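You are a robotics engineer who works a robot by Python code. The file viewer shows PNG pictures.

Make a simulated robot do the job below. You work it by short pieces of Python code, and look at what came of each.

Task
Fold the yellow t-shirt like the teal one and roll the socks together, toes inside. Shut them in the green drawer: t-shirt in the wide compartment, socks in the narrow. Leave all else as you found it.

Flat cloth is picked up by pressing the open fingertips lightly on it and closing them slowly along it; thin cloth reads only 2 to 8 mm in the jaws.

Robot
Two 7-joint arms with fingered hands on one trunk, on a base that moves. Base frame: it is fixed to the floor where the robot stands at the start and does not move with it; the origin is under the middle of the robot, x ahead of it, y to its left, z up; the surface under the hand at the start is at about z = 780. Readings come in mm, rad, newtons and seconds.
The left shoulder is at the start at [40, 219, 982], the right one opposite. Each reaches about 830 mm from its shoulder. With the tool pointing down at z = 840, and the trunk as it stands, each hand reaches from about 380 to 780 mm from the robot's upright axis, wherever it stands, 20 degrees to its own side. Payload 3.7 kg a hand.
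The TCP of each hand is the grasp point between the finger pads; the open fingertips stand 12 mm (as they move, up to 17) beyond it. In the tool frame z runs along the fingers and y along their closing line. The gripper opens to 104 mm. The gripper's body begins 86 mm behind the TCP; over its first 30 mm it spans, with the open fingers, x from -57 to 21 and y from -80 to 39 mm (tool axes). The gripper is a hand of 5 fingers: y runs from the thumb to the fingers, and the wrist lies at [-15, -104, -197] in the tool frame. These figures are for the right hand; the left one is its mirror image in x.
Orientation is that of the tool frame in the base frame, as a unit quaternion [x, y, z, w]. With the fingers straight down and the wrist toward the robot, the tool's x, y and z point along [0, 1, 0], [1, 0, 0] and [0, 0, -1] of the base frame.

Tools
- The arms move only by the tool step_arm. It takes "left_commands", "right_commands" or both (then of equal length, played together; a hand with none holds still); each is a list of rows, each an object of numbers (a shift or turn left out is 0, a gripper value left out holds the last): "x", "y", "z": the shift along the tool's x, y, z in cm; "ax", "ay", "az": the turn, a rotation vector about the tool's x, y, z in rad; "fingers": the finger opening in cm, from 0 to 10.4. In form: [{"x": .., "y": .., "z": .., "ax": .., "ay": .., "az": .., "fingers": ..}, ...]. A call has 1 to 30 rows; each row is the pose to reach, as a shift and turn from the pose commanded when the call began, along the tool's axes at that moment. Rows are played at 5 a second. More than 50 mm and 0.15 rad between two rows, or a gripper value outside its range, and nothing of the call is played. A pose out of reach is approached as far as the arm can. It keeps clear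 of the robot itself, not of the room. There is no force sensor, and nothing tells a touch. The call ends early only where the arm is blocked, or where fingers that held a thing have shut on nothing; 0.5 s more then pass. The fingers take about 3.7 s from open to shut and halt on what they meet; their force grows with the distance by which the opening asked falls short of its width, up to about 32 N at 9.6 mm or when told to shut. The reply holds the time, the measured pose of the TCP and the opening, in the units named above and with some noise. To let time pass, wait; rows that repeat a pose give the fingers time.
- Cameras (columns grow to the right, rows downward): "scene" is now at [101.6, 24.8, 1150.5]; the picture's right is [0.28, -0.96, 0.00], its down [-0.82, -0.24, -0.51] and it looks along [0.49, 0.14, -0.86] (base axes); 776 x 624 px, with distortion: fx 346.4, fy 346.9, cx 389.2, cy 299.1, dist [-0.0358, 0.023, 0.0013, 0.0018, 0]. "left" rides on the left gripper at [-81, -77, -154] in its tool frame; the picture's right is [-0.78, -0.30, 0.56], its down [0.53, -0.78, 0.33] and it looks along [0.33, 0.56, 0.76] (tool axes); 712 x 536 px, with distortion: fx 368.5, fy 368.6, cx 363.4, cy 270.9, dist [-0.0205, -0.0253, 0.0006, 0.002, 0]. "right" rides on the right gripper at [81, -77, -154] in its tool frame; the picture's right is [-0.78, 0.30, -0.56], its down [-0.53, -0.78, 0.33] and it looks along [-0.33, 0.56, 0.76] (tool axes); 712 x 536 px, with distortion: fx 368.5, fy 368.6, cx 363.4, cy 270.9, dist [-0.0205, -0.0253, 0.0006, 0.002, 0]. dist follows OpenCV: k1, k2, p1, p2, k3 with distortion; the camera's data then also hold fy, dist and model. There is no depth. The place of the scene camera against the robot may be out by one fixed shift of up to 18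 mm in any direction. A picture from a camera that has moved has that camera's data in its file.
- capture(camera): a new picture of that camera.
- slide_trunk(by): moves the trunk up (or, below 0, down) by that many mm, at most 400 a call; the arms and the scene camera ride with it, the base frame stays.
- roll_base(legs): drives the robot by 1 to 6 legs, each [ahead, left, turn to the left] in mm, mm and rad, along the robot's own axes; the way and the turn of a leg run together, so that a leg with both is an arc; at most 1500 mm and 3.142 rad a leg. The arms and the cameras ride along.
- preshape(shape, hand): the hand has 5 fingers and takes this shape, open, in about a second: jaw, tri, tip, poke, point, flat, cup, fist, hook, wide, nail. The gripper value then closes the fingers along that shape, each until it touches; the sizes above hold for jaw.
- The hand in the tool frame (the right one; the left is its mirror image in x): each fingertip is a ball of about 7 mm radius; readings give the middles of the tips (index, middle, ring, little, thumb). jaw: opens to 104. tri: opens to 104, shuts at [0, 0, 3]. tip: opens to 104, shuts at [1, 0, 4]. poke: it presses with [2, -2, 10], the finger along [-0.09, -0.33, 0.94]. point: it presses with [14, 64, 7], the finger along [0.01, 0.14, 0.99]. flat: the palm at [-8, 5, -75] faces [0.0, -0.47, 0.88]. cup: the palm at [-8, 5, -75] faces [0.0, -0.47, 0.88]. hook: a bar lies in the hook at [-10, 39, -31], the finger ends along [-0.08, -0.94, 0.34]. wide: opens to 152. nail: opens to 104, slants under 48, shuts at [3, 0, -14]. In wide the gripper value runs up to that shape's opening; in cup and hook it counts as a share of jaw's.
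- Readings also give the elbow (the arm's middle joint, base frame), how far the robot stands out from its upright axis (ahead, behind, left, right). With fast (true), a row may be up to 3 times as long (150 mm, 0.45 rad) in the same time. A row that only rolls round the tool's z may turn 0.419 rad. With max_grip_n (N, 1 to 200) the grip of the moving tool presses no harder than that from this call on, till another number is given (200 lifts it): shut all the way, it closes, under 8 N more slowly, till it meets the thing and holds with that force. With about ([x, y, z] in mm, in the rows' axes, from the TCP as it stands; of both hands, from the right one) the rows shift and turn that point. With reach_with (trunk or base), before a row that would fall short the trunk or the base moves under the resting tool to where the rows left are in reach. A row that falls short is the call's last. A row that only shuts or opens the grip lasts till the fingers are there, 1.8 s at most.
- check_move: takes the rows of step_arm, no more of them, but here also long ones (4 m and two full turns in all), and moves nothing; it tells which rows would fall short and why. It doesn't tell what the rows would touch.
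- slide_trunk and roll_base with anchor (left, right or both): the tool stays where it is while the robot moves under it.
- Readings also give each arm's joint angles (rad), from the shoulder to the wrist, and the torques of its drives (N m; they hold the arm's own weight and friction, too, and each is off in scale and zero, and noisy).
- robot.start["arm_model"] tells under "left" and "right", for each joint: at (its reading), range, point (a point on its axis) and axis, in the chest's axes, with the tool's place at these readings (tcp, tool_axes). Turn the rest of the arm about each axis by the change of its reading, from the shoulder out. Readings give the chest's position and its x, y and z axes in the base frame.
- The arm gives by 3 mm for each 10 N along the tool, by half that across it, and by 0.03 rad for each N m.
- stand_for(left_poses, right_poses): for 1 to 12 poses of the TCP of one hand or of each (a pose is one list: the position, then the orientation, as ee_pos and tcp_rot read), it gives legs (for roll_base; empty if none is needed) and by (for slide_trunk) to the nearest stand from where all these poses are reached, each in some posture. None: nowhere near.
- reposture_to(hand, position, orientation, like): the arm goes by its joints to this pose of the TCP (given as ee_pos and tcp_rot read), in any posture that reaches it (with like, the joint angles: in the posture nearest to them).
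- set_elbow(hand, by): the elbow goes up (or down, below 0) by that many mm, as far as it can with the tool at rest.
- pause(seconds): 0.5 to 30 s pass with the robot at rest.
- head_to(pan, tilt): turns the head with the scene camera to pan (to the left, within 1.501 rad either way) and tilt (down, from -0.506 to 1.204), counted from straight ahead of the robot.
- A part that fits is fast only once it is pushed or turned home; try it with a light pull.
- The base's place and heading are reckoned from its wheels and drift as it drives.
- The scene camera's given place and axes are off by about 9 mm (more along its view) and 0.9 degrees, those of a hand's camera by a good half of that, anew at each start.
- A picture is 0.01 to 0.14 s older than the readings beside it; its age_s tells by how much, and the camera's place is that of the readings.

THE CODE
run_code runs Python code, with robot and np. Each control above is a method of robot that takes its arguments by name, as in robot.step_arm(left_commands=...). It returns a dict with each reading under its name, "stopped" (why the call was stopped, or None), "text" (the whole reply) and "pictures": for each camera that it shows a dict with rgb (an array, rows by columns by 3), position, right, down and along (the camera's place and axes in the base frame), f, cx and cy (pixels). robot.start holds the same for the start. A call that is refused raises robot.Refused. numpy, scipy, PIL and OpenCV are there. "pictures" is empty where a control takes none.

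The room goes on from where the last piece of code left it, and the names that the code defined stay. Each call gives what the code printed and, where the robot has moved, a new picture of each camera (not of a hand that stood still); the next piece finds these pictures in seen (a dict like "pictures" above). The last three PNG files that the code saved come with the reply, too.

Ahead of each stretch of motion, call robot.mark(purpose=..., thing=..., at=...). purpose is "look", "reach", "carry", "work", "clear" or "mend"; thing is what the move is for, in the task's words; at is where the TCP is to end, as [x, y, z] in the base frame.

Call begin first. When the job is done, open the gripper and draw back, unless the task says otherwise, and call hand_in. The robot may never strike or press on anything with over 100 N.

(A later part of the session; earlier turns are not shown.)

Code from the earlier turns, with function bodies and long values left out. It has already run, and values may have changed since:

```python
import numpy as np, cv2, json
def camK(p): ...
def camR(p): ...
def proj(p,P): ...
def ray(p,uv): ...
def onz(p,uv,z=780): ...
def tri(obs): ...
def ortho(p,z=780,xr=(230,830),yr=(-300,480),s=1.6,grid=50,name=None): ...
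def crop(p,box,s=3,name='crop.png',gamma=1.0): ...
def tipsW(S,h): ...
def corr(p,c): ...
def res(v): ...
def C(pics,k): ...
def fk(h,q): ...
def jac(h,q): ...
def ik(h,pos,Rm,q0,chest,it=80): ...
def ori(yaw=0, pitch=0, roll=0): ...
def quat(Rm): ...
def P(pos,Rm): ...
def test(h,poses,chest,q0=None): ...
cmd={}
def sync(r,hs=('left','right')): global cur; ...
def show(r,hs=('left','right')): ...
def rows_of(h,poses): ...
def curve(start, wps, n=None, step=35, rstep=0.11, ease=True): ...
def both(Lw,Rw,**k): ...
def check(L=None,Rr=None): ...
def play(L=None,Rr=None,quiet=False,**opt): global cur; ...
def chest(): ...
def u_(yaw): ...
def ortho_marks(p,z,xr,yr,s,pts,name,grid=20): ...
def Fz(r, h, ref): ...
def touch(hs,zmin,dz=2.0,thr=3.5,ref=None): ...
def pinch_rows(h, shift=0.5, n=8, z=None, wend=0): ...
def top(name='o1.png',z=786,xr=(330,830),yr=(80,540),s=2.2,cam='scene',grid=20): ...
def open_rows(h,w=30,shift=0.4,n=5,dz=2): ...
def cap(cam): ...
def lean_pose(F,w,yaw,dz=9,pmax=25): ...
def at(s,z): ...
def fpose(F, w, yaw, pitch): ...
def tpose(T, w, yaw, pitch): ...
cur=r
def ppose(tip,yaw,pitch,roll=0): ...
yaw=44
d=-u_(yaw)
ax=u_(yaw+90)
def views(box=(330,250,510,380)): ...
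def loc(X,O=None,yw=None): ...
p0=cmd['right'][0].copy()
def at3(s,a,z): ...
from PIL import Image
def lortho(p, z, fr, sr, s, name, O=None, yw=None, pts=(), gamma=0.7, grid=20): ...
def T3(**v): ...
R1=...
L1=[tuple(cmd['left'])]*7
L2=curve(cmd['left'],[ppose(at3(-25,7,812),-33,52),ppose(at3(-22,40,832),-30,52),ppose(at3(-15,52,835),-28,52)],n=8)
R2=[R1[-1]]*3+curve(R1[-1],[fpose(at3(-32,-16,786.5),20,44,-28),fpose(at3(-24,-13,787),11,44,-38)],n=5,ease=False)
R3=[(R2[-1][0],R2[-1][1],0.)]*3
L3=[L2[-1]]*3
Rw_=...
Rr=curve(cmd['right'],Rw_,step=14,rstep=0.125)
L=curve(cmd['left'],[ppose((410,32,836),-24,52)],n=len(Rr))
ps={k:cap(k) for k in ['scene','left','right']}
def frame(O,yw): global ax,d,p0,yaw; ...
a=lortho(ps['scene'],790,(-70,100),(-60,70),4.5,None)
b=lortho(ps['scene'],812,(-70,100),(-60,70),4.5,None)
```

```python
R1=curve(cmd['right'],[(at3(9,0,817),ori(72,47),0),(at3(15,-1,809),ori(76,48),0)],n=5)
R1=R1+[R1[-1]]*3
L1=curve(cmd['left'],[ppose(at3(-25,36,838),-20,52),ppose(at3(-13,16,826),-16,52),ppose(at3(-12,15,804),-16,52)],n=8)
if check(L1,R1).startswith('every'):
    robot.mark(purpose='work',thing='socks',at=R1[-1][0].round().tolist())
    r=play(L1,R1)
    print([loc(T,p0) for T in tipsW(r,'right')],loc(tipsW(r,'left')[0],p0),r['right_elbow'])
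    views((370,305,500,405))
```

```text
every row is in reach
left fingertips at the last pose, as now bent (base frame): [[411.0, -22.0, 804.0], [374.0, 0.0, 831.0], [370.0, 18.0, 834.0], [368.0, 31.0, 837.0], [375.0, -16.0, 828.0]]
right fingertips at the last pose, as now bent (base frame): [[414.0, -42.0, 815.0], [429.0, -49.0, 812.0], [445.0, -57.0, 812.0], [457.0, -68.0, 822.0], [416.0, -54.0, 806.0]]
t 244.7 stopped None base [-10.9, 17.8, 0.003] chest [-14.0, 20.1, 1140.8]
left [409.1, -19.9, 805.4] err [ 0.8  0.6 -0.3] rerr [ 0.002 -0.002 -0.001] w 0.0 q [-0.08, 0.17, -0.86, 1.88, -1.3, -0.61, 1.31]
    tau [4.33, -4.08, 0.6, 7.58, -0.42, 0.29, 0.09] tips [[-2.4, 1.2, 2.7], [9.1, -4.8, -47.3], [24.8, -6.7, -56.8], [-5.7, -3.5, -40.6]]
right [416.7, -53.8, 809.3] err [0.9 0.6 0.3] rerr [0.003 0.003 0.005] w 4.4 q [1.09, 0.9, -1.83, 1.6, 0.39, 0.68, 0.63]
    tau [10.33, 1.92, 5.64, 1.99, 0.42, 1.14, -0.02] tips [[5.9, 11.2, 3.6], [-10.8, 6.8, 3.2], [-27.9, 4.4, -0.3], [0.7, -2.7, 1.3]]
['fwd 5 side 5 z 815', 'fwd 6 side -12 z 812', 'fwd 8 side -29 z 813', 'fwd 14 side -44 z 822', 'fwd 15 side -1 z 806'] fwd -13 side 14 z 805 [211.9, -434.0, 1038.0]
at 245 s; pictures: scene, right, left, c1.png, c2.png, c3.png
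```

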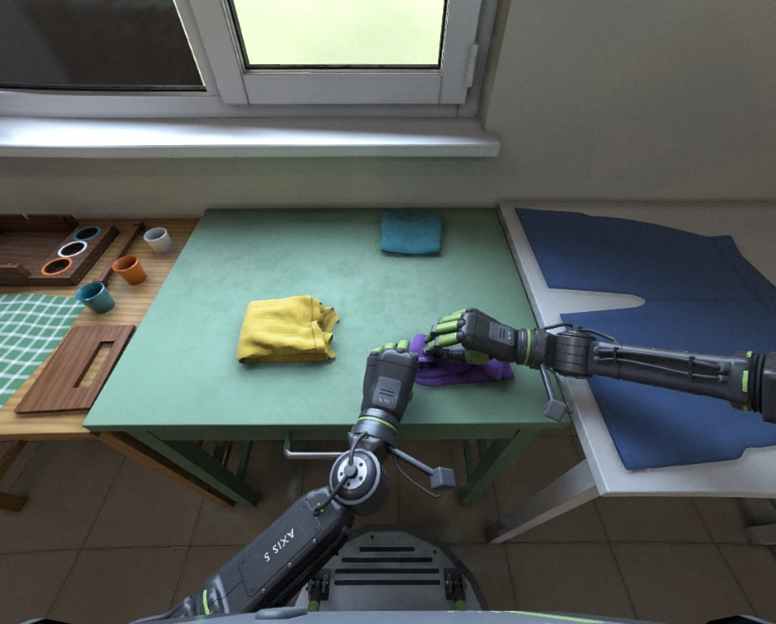

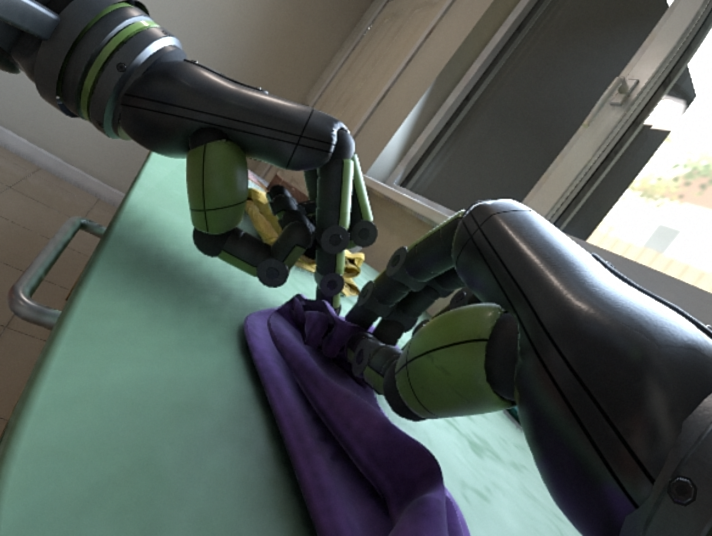

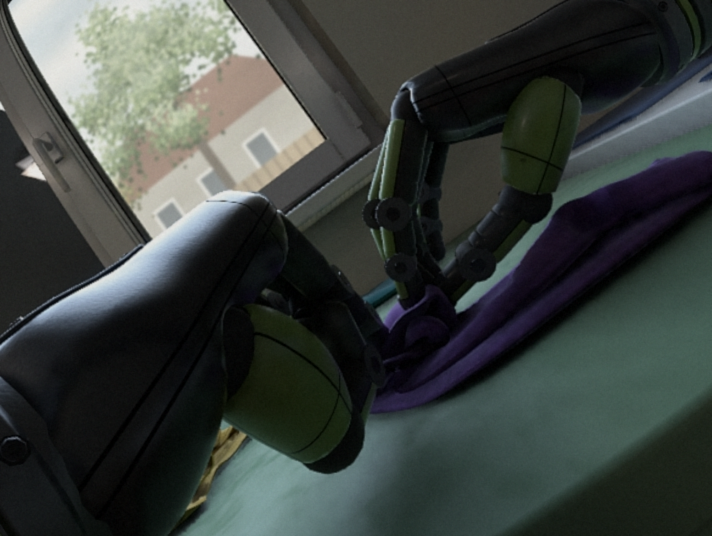

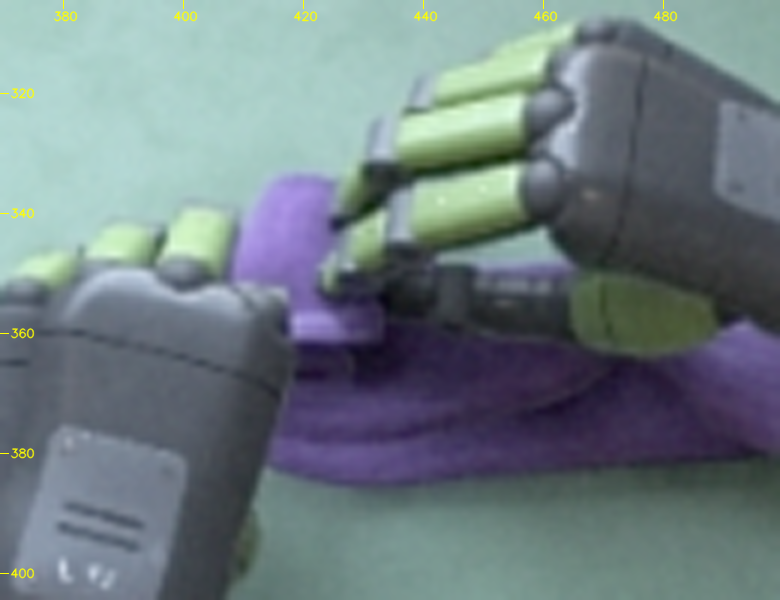

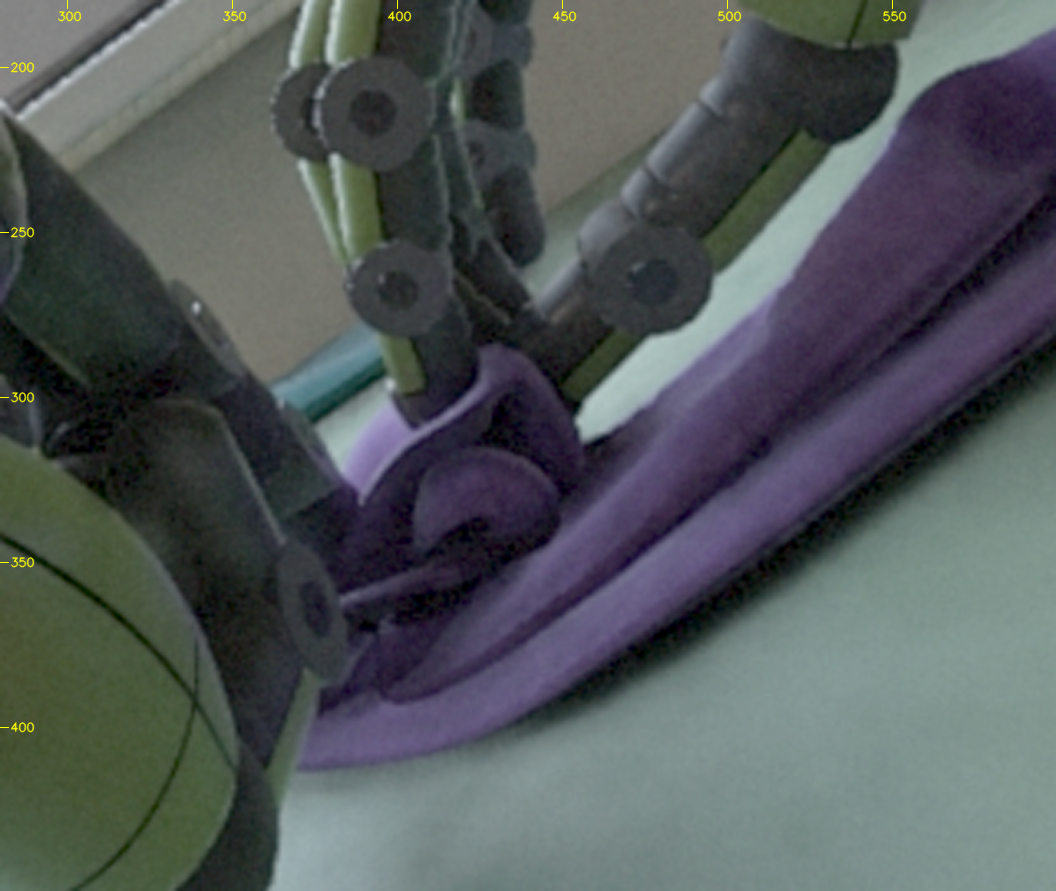

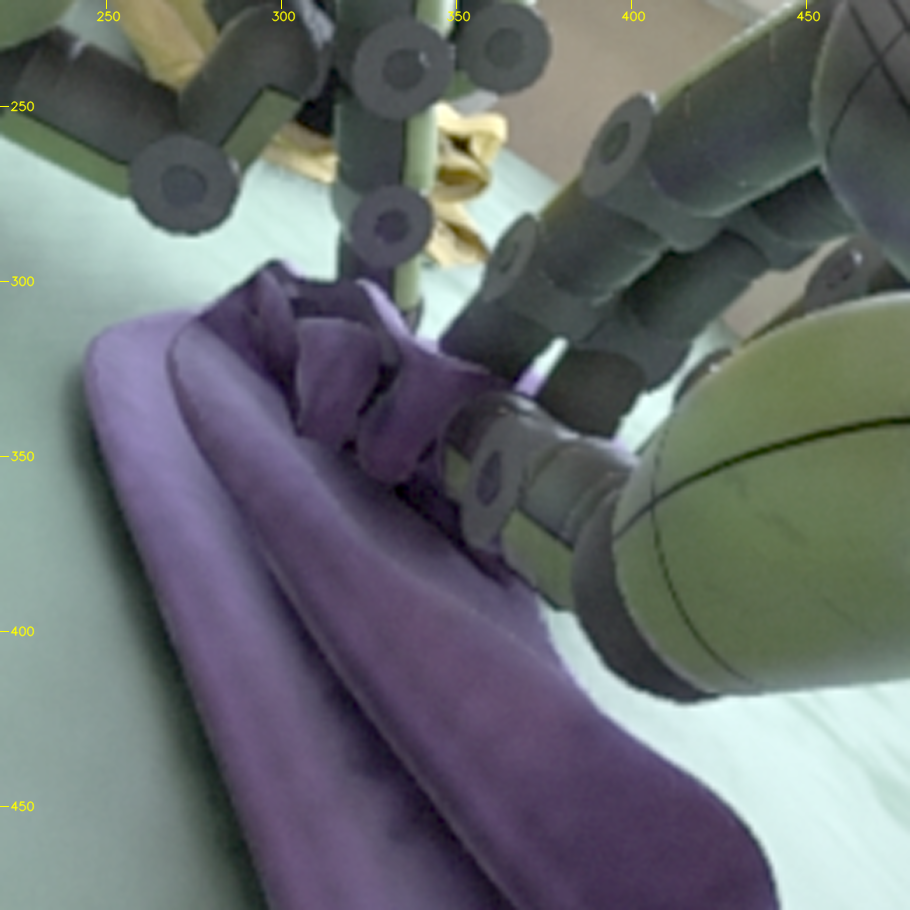

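```python
R1=curve(cmd['right'],[tpose(at3(18,-2,807),9,76,47),tpose(at3(22,-3,812),18,75,45)],n=3,ease=False)
R2=curve(R1[-1],[tpose(at3(26,-8,836),26,73,30),(at3(-5,-12,852),ori(70,-8),34),fpose(at3(-56,-11,820),38,68,-38)],step=25,rstep=0.13)
Rr=R1+R2
print(len(Rr))
if check(None,Rr).startswith('every'):
    robot.mark(purpose='reach',thing='socks',at=Rr[-1][0].round().tolist())
    r=play(None,Rr)
    views((370,305,500,405))
    ps={k:cap(k) for k in ['scene','left','right']}
    a=lortho(ps['scene'],797,(-70,100),(-60,70),4.5,None);b=lortho(ps['right'],797,(-70,100),(-60,70),4.5,None)
    Image.fromarray(np.hstack([a,b])).save('c1.png')
```

```text
17
every row is in reach
right fingertips at the last pose, as now bent (base frame): [[441.0, 1.0, 829.0], [455.0, -7.0, 833.0], [471.0, -14.0, 837.0], [487.0, -11.0, 845.0], [442.0, -9.0, 840.0]]
t 249.4 stopped None base [-10.9, 17.8, 0.003] chest [-13.3, 21.6, 1141.5]
right [443.7, -6.9, 838.7] err [ 1.   1.  -0.5] rerr [0.004 0.002 0.004] w 38.0 q [1.92, -0.07, -2.44, 1.34, -0.86, 0.9, 2.93]
    tau [14.63, 0.9, 3.53, -2.67, 0.02, -0.02, -0.02] tips [[6.0, 24.4, 4.6], [-10.7, 25.9, 3.9], [-27.8, 25.7, 0.1], [-0.2, -25.4, 3.5]]
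at 249 s; pictures: scene, right, c2.png, c3.png, c1.png
```

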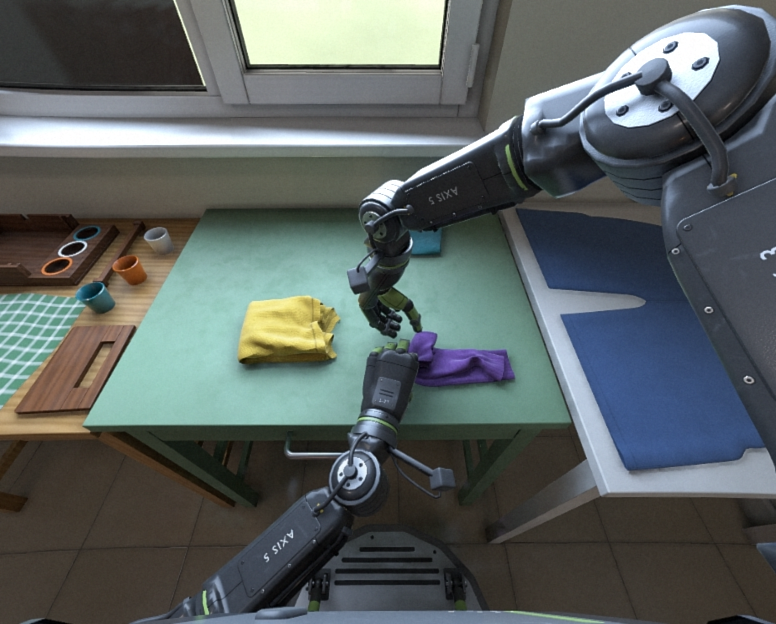

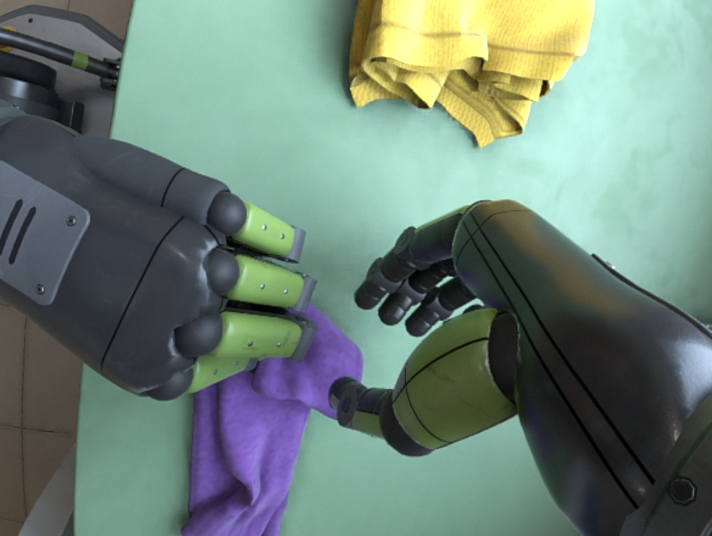

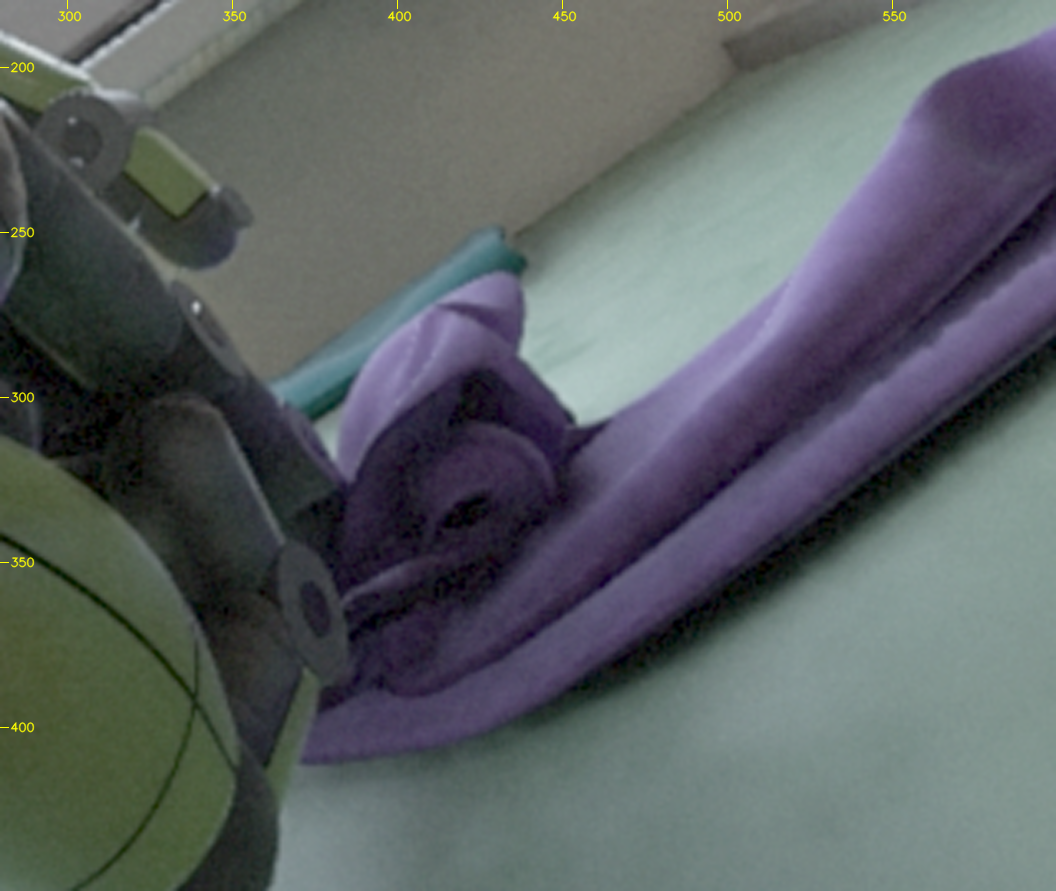

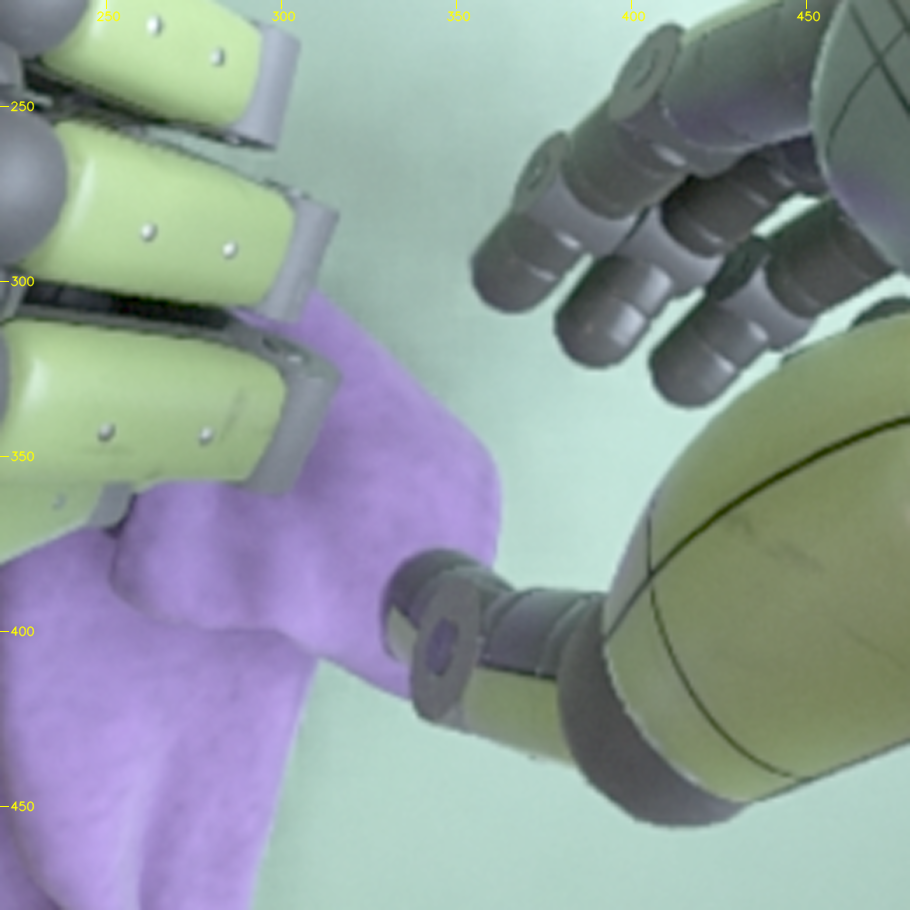

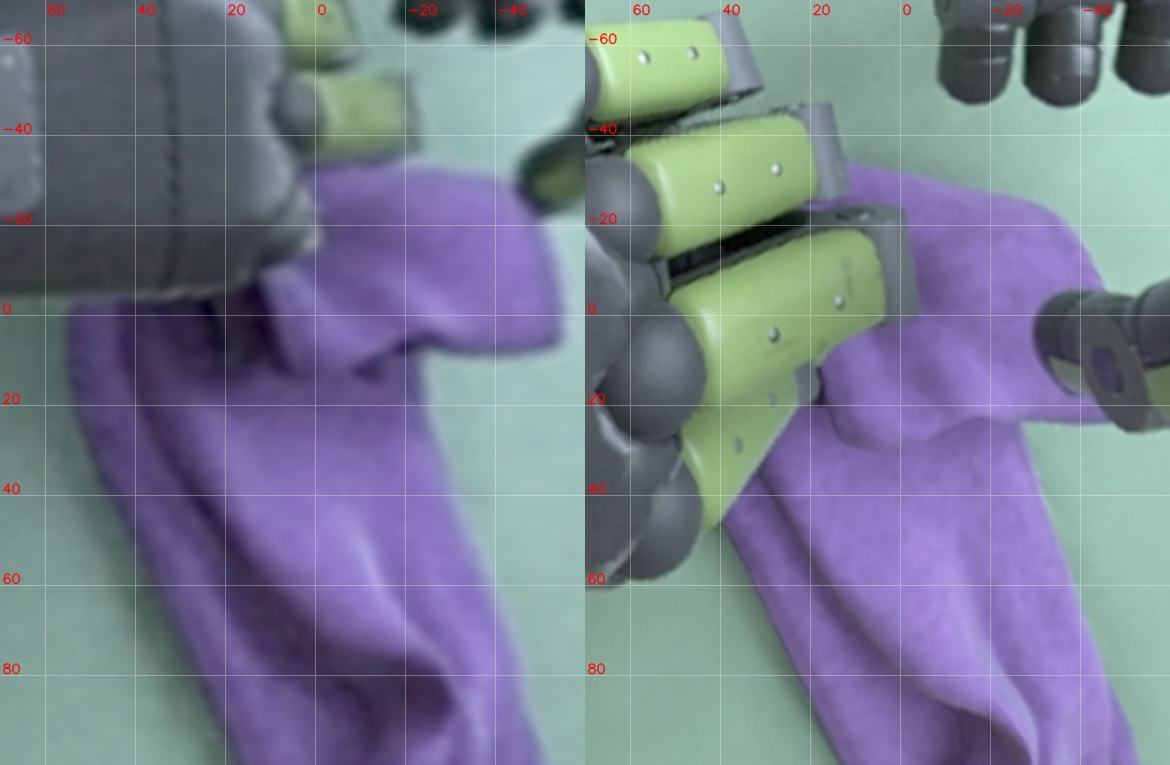

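```python
R1=curve(cmd['right'],[fpose(at3(-50,-11,802),36,68,-37),fpose(at3(-44,-10,787),34,68,-34)],n=5)
L1=[tuple(cmd['left'])]*5
L2=curve(cmd['left'],[ppose(at3(-14,22,820),-16,52),ppose(at3(-14,50,836),-20,52),ppose(at3(-10,62,838),-24,52)],n=8)
R2=[R1[-1]]*1+curve(R1[-1],[fpose(at3(-34,-9,786.5),24,68,-32),fpose(at3(-23,-8,787),13,68,-36)],n=7,ease=False)
R3=[(R2[-1][0],R2[-1][1],0.)]*3;L3=[L2[-1]]*3
L,Rr=L1+L2+L3,R1+R2+R3
if check(L,Rr).startswith('every'):
    robot.mark(purpose='reach',thing='socks',at=Rr[-1][0].round().tolist())
    r=play(L,Rr,max_grip_n=13)
    print([loc(T,p0) for T in tipsW(r,'right')],loc(tipsW(r,'left')[0],p0))
    views((370,305,520,405))
```

```text
every row is in reach
left fingertips at the last pose, as now bent (base frame): [[367.0, -8.0, 838.0], [332.0, 19.0, 865.0], [331.0, 38.0, 868.0], [331.0, 51.0, 871.0], [331.0, 4.0, 862.0]]
right fingertips at the last pose, as now bent (base frame): [[434.0, -9.0, 780.0], [450.0, -15.0, 780.0], [467.0, -19.0, 783.0], [484.0, -16.0, 791.0], [425.0, -49.0, 811.0]]
t 254.2 stopped None base [-10.9, 17.8, 0.003] chest [-13.5, 21.7, 1141.7]
left [365.4, -5.2, 839.0] err [ 1.5  0.9 -0.7] rerr [0.001 0.001 0.001] w 0.0 q [-0.13, 0.34, -0.88, 2.12, -1.09, -0.57, 1.15]
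    tau [3.7, -1.29, 1.17, 7.39, -0.47, 0.42, 0.13] tips [[-2.4, 1.2, 2.7], [9.1, -4.8, -47.3], [24.8, -6.7, -56.8], [-5.7, -3.5, -40.6]]
right [434.0, -27.6, 798.7] err [1.8 1.5 0.5] rerr [-0.001 -0.     0.005] w 8.0 q [1.84, 0.02, -2.44, 1.42, -1.02, 0.8, 3.01]
    tau [14.59, 0.45, 3.58, -2.06, -0.02, 0.03, -0.02] tips [[4.7, 12.1, 4.1], [-10.3, 10.3, 2.7], [-26.5, 5.6, -0.2], [0.9, -7.0, 1.6]]
['fwd -24 side -4 z 788', 'fwd -23 side -19 z 790', 'fwd -20 side -36 z 796', 'fwd -28 side -51 z 803', 'fwd -10 side -8 z 802'] fwd -11 side 61 z 838
at 254 s; pictures: scene, right, left, c1.png, c2.png, c3.png
```

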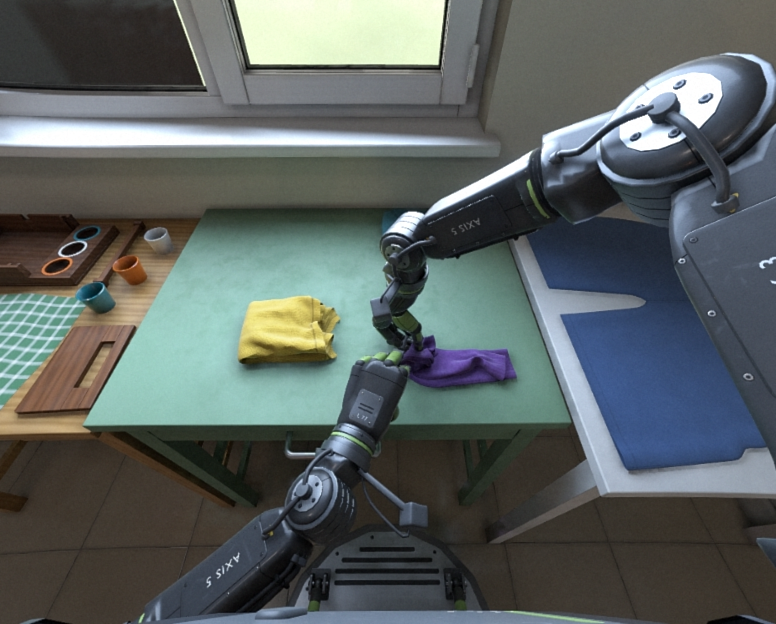

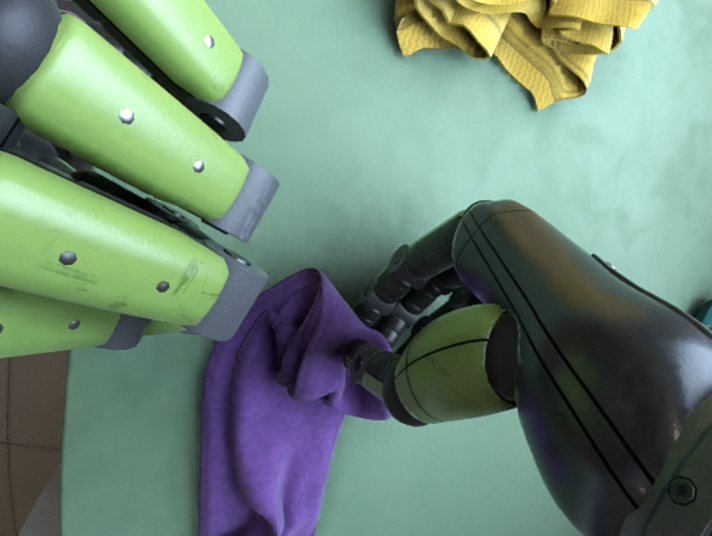

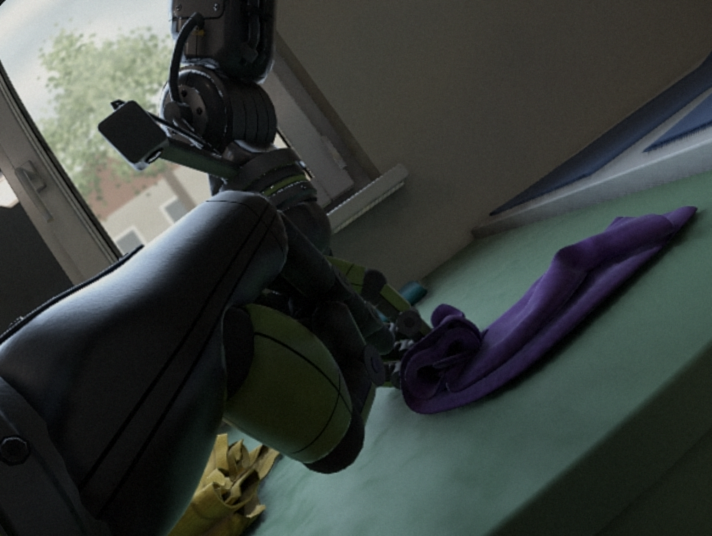

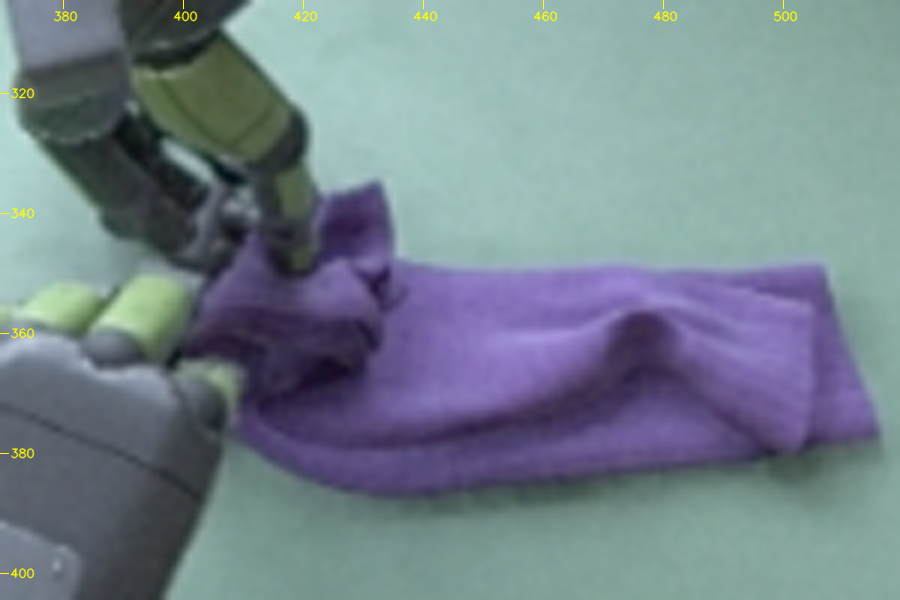

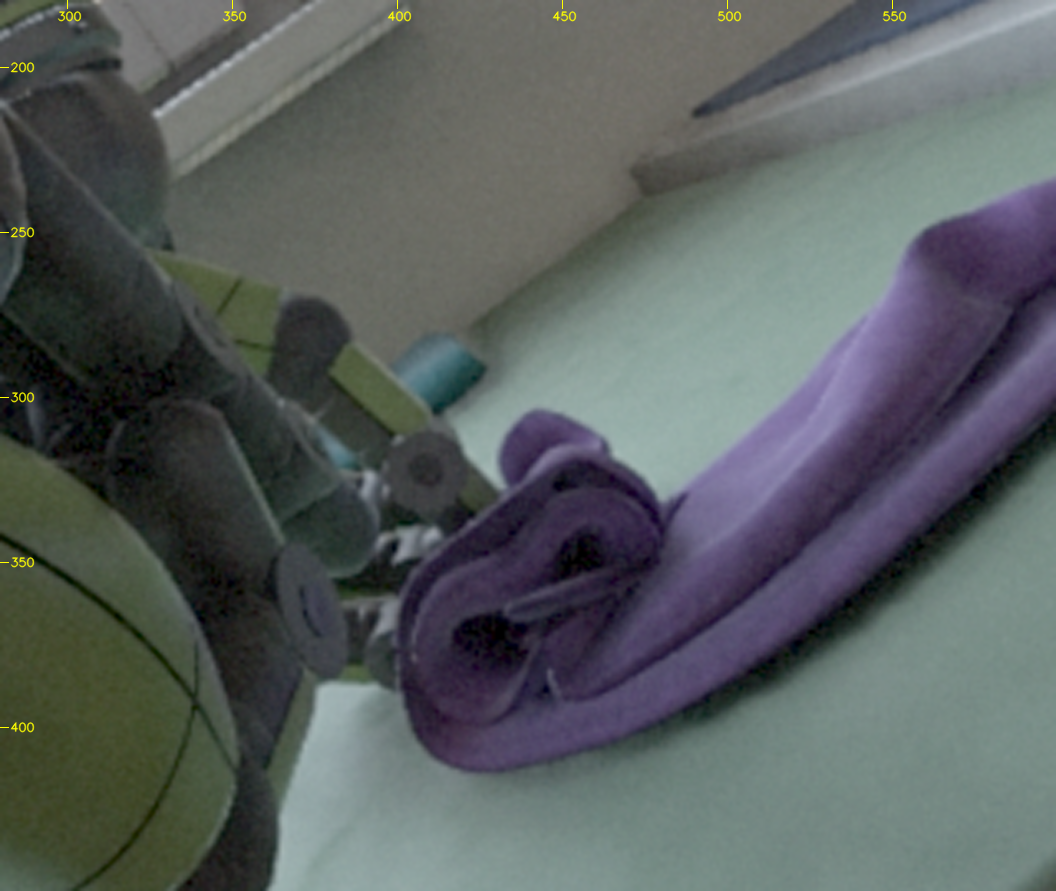

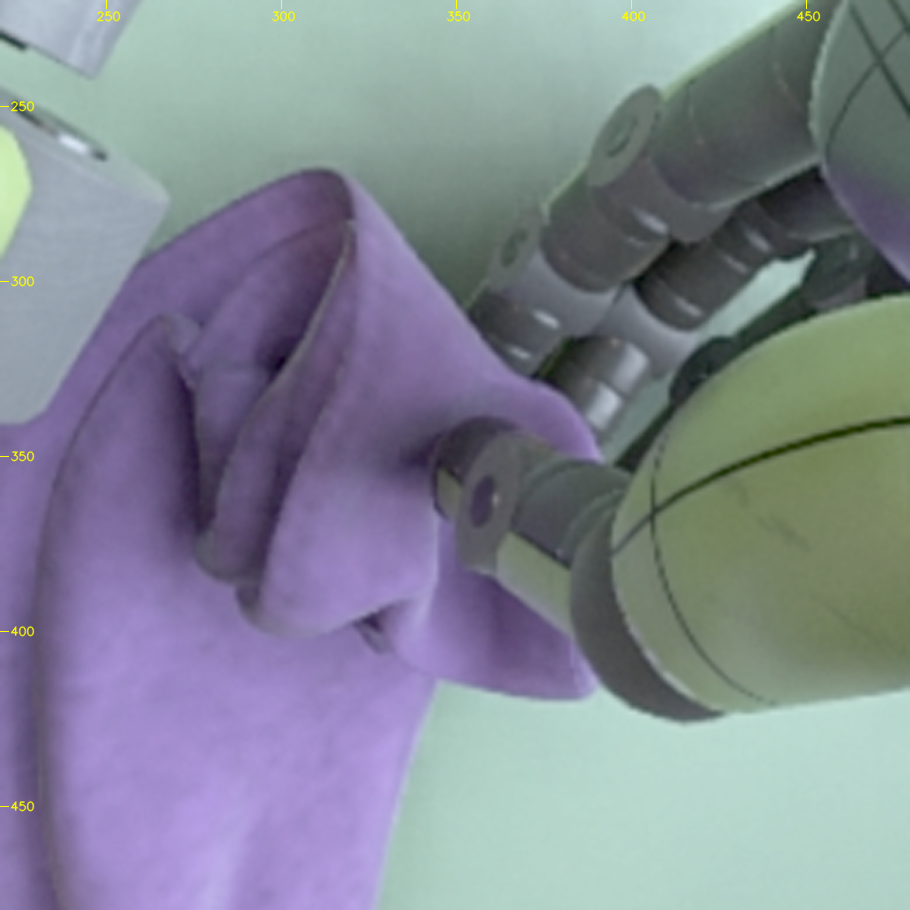

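```python
Rw_=[((432,-32,806),ori(69,-29),0),((425,-49,822),ori(74,-3),0),((418,-73,825),ori(80,22),0),((412,-95,814),ori(86,46),0)]
Rr=curve(cmd['right'],Rw_,step=14,rstep=0.125)
L=curve(cmd['left'],[ppose((374,-48,842),-22,52)],n=len(Rr))
print(len(Rr))
if check(L,Rr).startswith('every'):
    robot.mark(purpose='work',thing='socks',at=Rr[-1][0].round().tolist())
    r=play(L,Rr)
    frame((413,-95),88)
    print([loc(T,p0) for T in tipsW(r,'right')],r['right_elbow'])
    views((390,305,540,405))
```

```text
15
every row is in reach
left fingertips at the last pose, as now bent (base frame): [[376.0, -46.0, 842.0], [340.0, -20.0, 869.0], [338.0, -2.0, 872.0], [338.0, 11.0, 875.0], [340.0, -36.0, 866.0]]
right fingertips at the last pose, as now bent (base frame): [[409.0, -82.0, 820.0], [425.0, -86.0, 819.0], [441.0, -92.0, 818.0], [455.0, -100.0, 828.0], [412.0, -98.0, 808.0]]
t 258.3 stopped None base [-10.9, 17.8, 0.003] chest [-14.2, 19.8, 1141.4]
left [373.8, -43.1, 843.2] err [ 1.2  1.7 -0.5] rerr [0.006 0.005 0.   ] w 0.0 q [-0.09, 0.2, -0.93, 2.05, -1.11, -0.64, 1.09]
    tau [3.47, -3.12, 0.98, 7.86, -0.47, 0.62, 0.16] tips [[-2.4, 1.2, 2.7], [9.1, -4.8, -47.3], [24.8, -6.7, -56.8], [-5.7, -3.5, -40.6]]
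right [413.2, -94.5, 813.8] err [ 1.2  0.5 -0.2] rerr [-0.003  0.003  0.002] w 7.6 q [0.78, 0.92, -1.28, 1.46, -0.3, 0.93, 1.18]
    tau [10.2, 3.42, 6.09, 2.8, 0.81, 0.53, 0.0] tips [[6.7, 11.9, 4.5], [-10.3, 10.3, 2.7], [-27.7, 5.2, 0.5], [0.5, -4.7, 0.6]]
['fwd -12 side 6 z 819', 'fwd -9 side -11 z 819', 'fwd -4 side -28 z 817', 'fwd 4 side -42 z 827', 'fwd 2 side 0 z 810'] [178.0, -437.0, 998.0]
at 258 s; pictures: scene, right, left, c1.png, c2.png, c3.png
```

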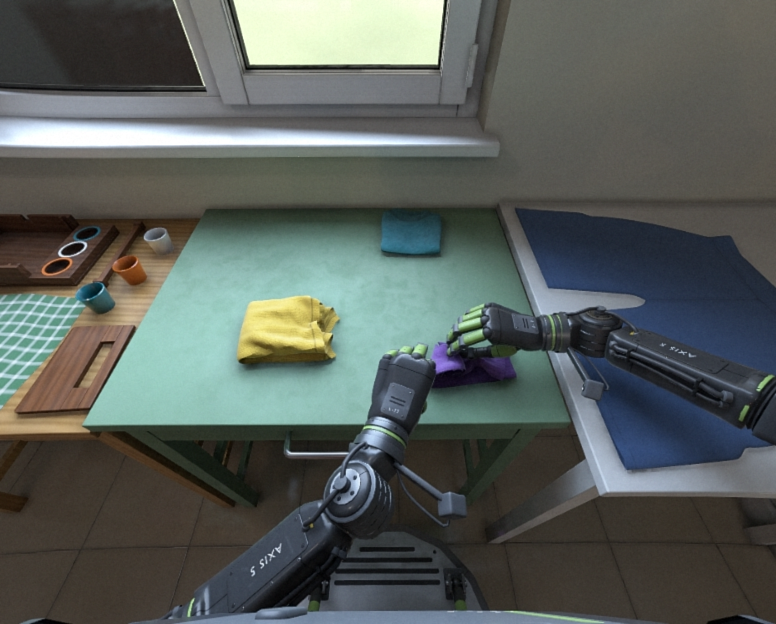

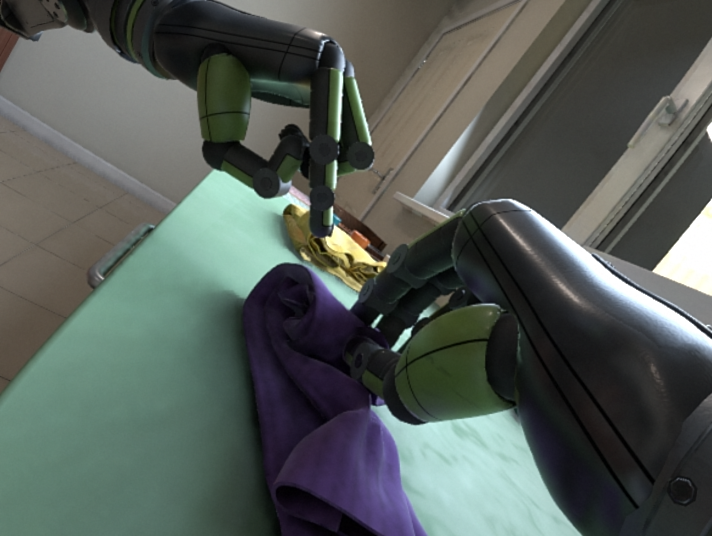

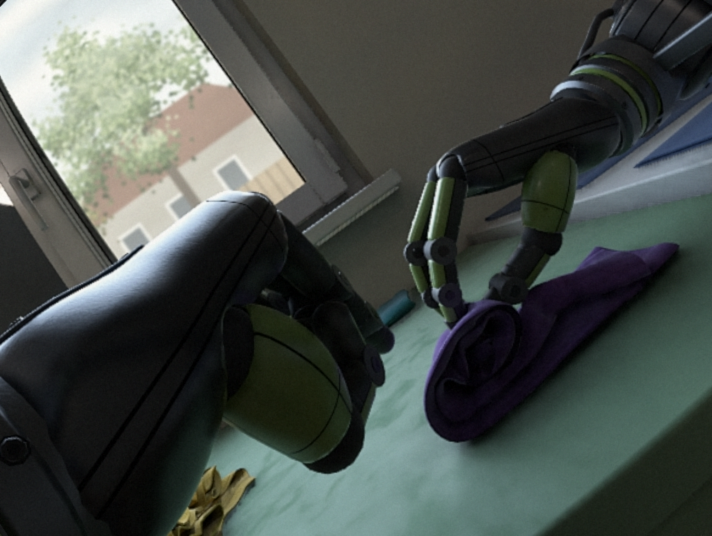

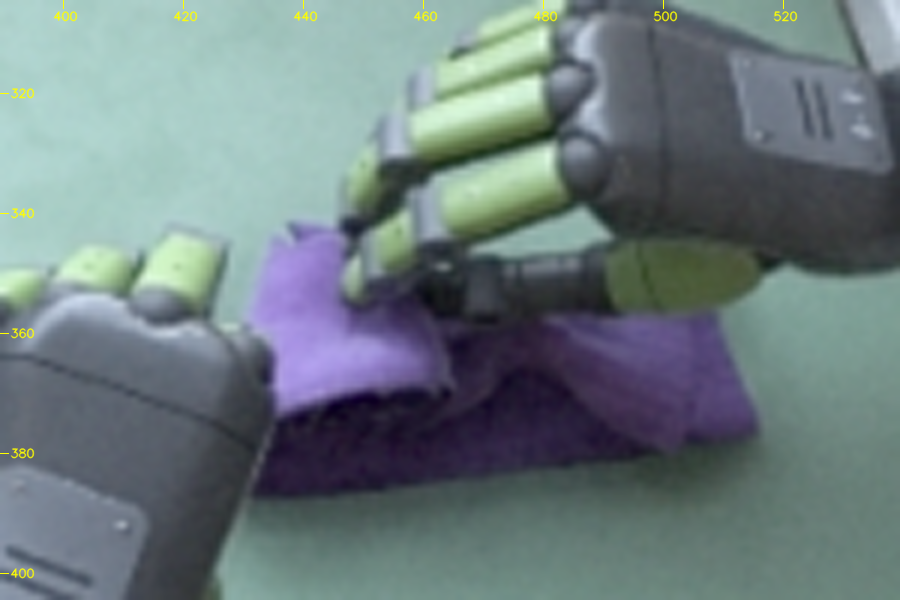

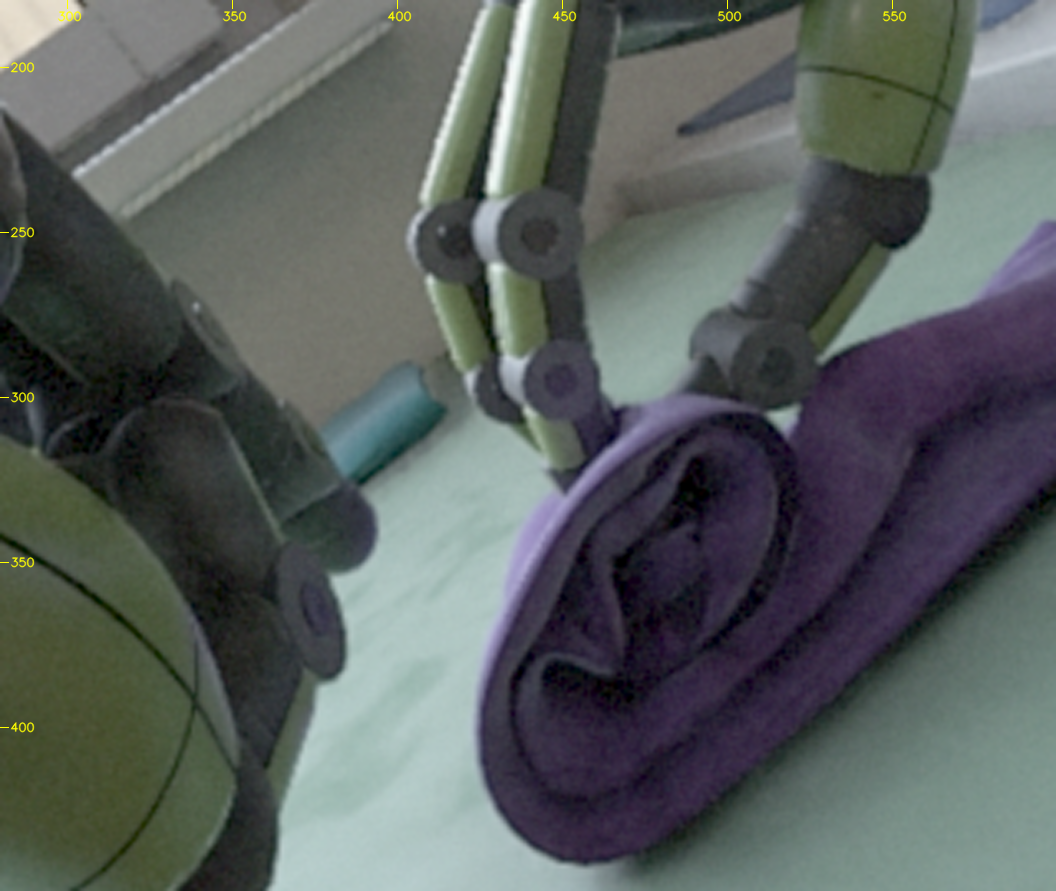

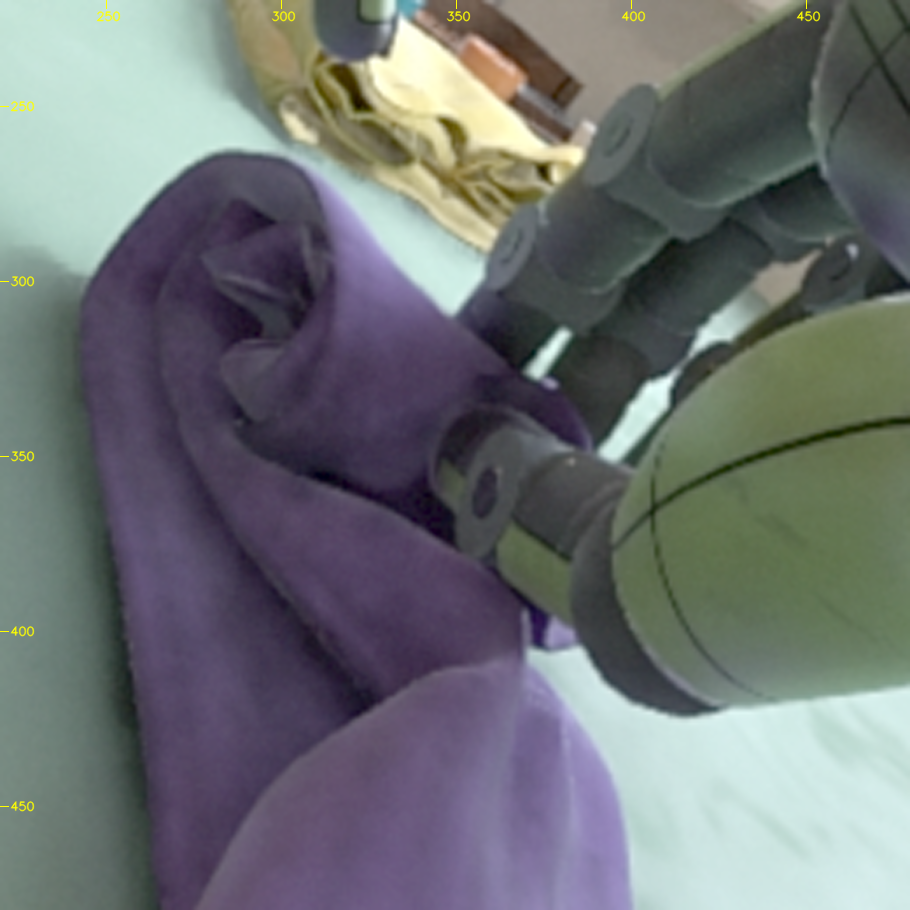

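```python
ps={k:cap(k) for k in ['scene','left','right']}
print(loc(np.ravel(onz(ps['scene'],(447,370),822)),p0),loc(np.ravel(onz(ps['scene'],(435,374),808)),p0))
R1=curve(cmd['right'],[(at3(9,-1,811),ori(87,48),0)],n=3)
R1=R1+[R1[-1]]*3
L1=curve(cmd['left'],[ppose(at3(-22,26,842),-14,52),ppose(at3(-13,21,830),-10,52),ppose(at3(-11,21,812),-10,52)],n=6)
R2=curve(R1[-1],[tpose(at3(15,-2,808),12,87,47),tpose(at3(20,-3,816),22,87,44)],n=3,ease=False)
R3=curve(R2[-1],[tpose(at3(24,-6,842),30,87,28),(at3(-8,-7,858),ori(87,-8),38),fpose(at3(-62,-6,826),42,87,-36)],step=25,rstep=0.13)
Rr=R1+R2+R3;L=L1+[L1[-1]]*(len(Rr)-len(L1))
print(len(Rr))
if check(L,Rr).startswith('every'):
    robot.mark(purpose='work',thing='socks',at=Rr[-1][0].round().tolist())
    r=play(L,Rr)
    views((390,305,540,405))
    ps={k:cap(k) for k in ['scene','left','right']}
    a=lortho(ps['scene'],797,(-70,120),(-60,70),4.5,None);b=lortho(ps['right'],797,(-70,120),(-60,70),4.5,None)
    Image.fromarray(np.hstack([a,b])).save('c1.png')
```

```text
fwd -21 side 36 z 822 fwd -39 side 36 z 808
22
every row is in reach
left fingertips at the last pose, as now bent (base frame): [[394.0, -82.0, 812.0], [354.0, -63.0, 839.0], [348.0, -46.0, 842.0], [345.0, -33.0, 845.0], [357.0, -79.0, 836.0]]
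right fingertips at the last pose, as now bent (base frame): [[416.0, -45.0, 835.0], [433.0, -47.0, 837.0], [449.0, -50.0, 843.0], [464.0, -41.0, 851.0], [420.0, -57.0, 848.0]]
t 263.2 stopped None base [-10.9, 17.8, 0.003] chest [-13.6, 20.7, 1141.0]
left [391.6, -78.4, 813.2] err [ 1.2  2.  -0.5] rerr [0.002 0.001 0.   ] w 0.0 q [-0.05, -0.01, -1.0, 1.76, -1.44, -0.84, 1.33]
    tau [3.77, -7.13, -0.41, 7.5, -0.67, 0.31, 0.19] tips [[-2.4, 1.2, 2.7], [9.1, -4.8, -47.3], [24.8, -6.7, -56.8], [-5.7, -3.5, -40.6]]
right [421.1, -51.9, 845.9] err [1.  1.6 0.2] rerr [-0.002  0.002  0.001] w 41.6 q [1.74, 0.28, -2.05, 1.6, -1.4, 1.13, 2.87]
    tau [14.57, -0.39, 5.96, -0.5, 0.02, -0.08, -0.1] tips [[6.0, 28.3, 4.0], [-10.8, 28.3, 3.3], [-26.9, 29.2, 0.0], [-1.2, -28.3, 2.7]]
at 263 s; pictures: scene, right, left, c2.png, c3.png, c1.png
```

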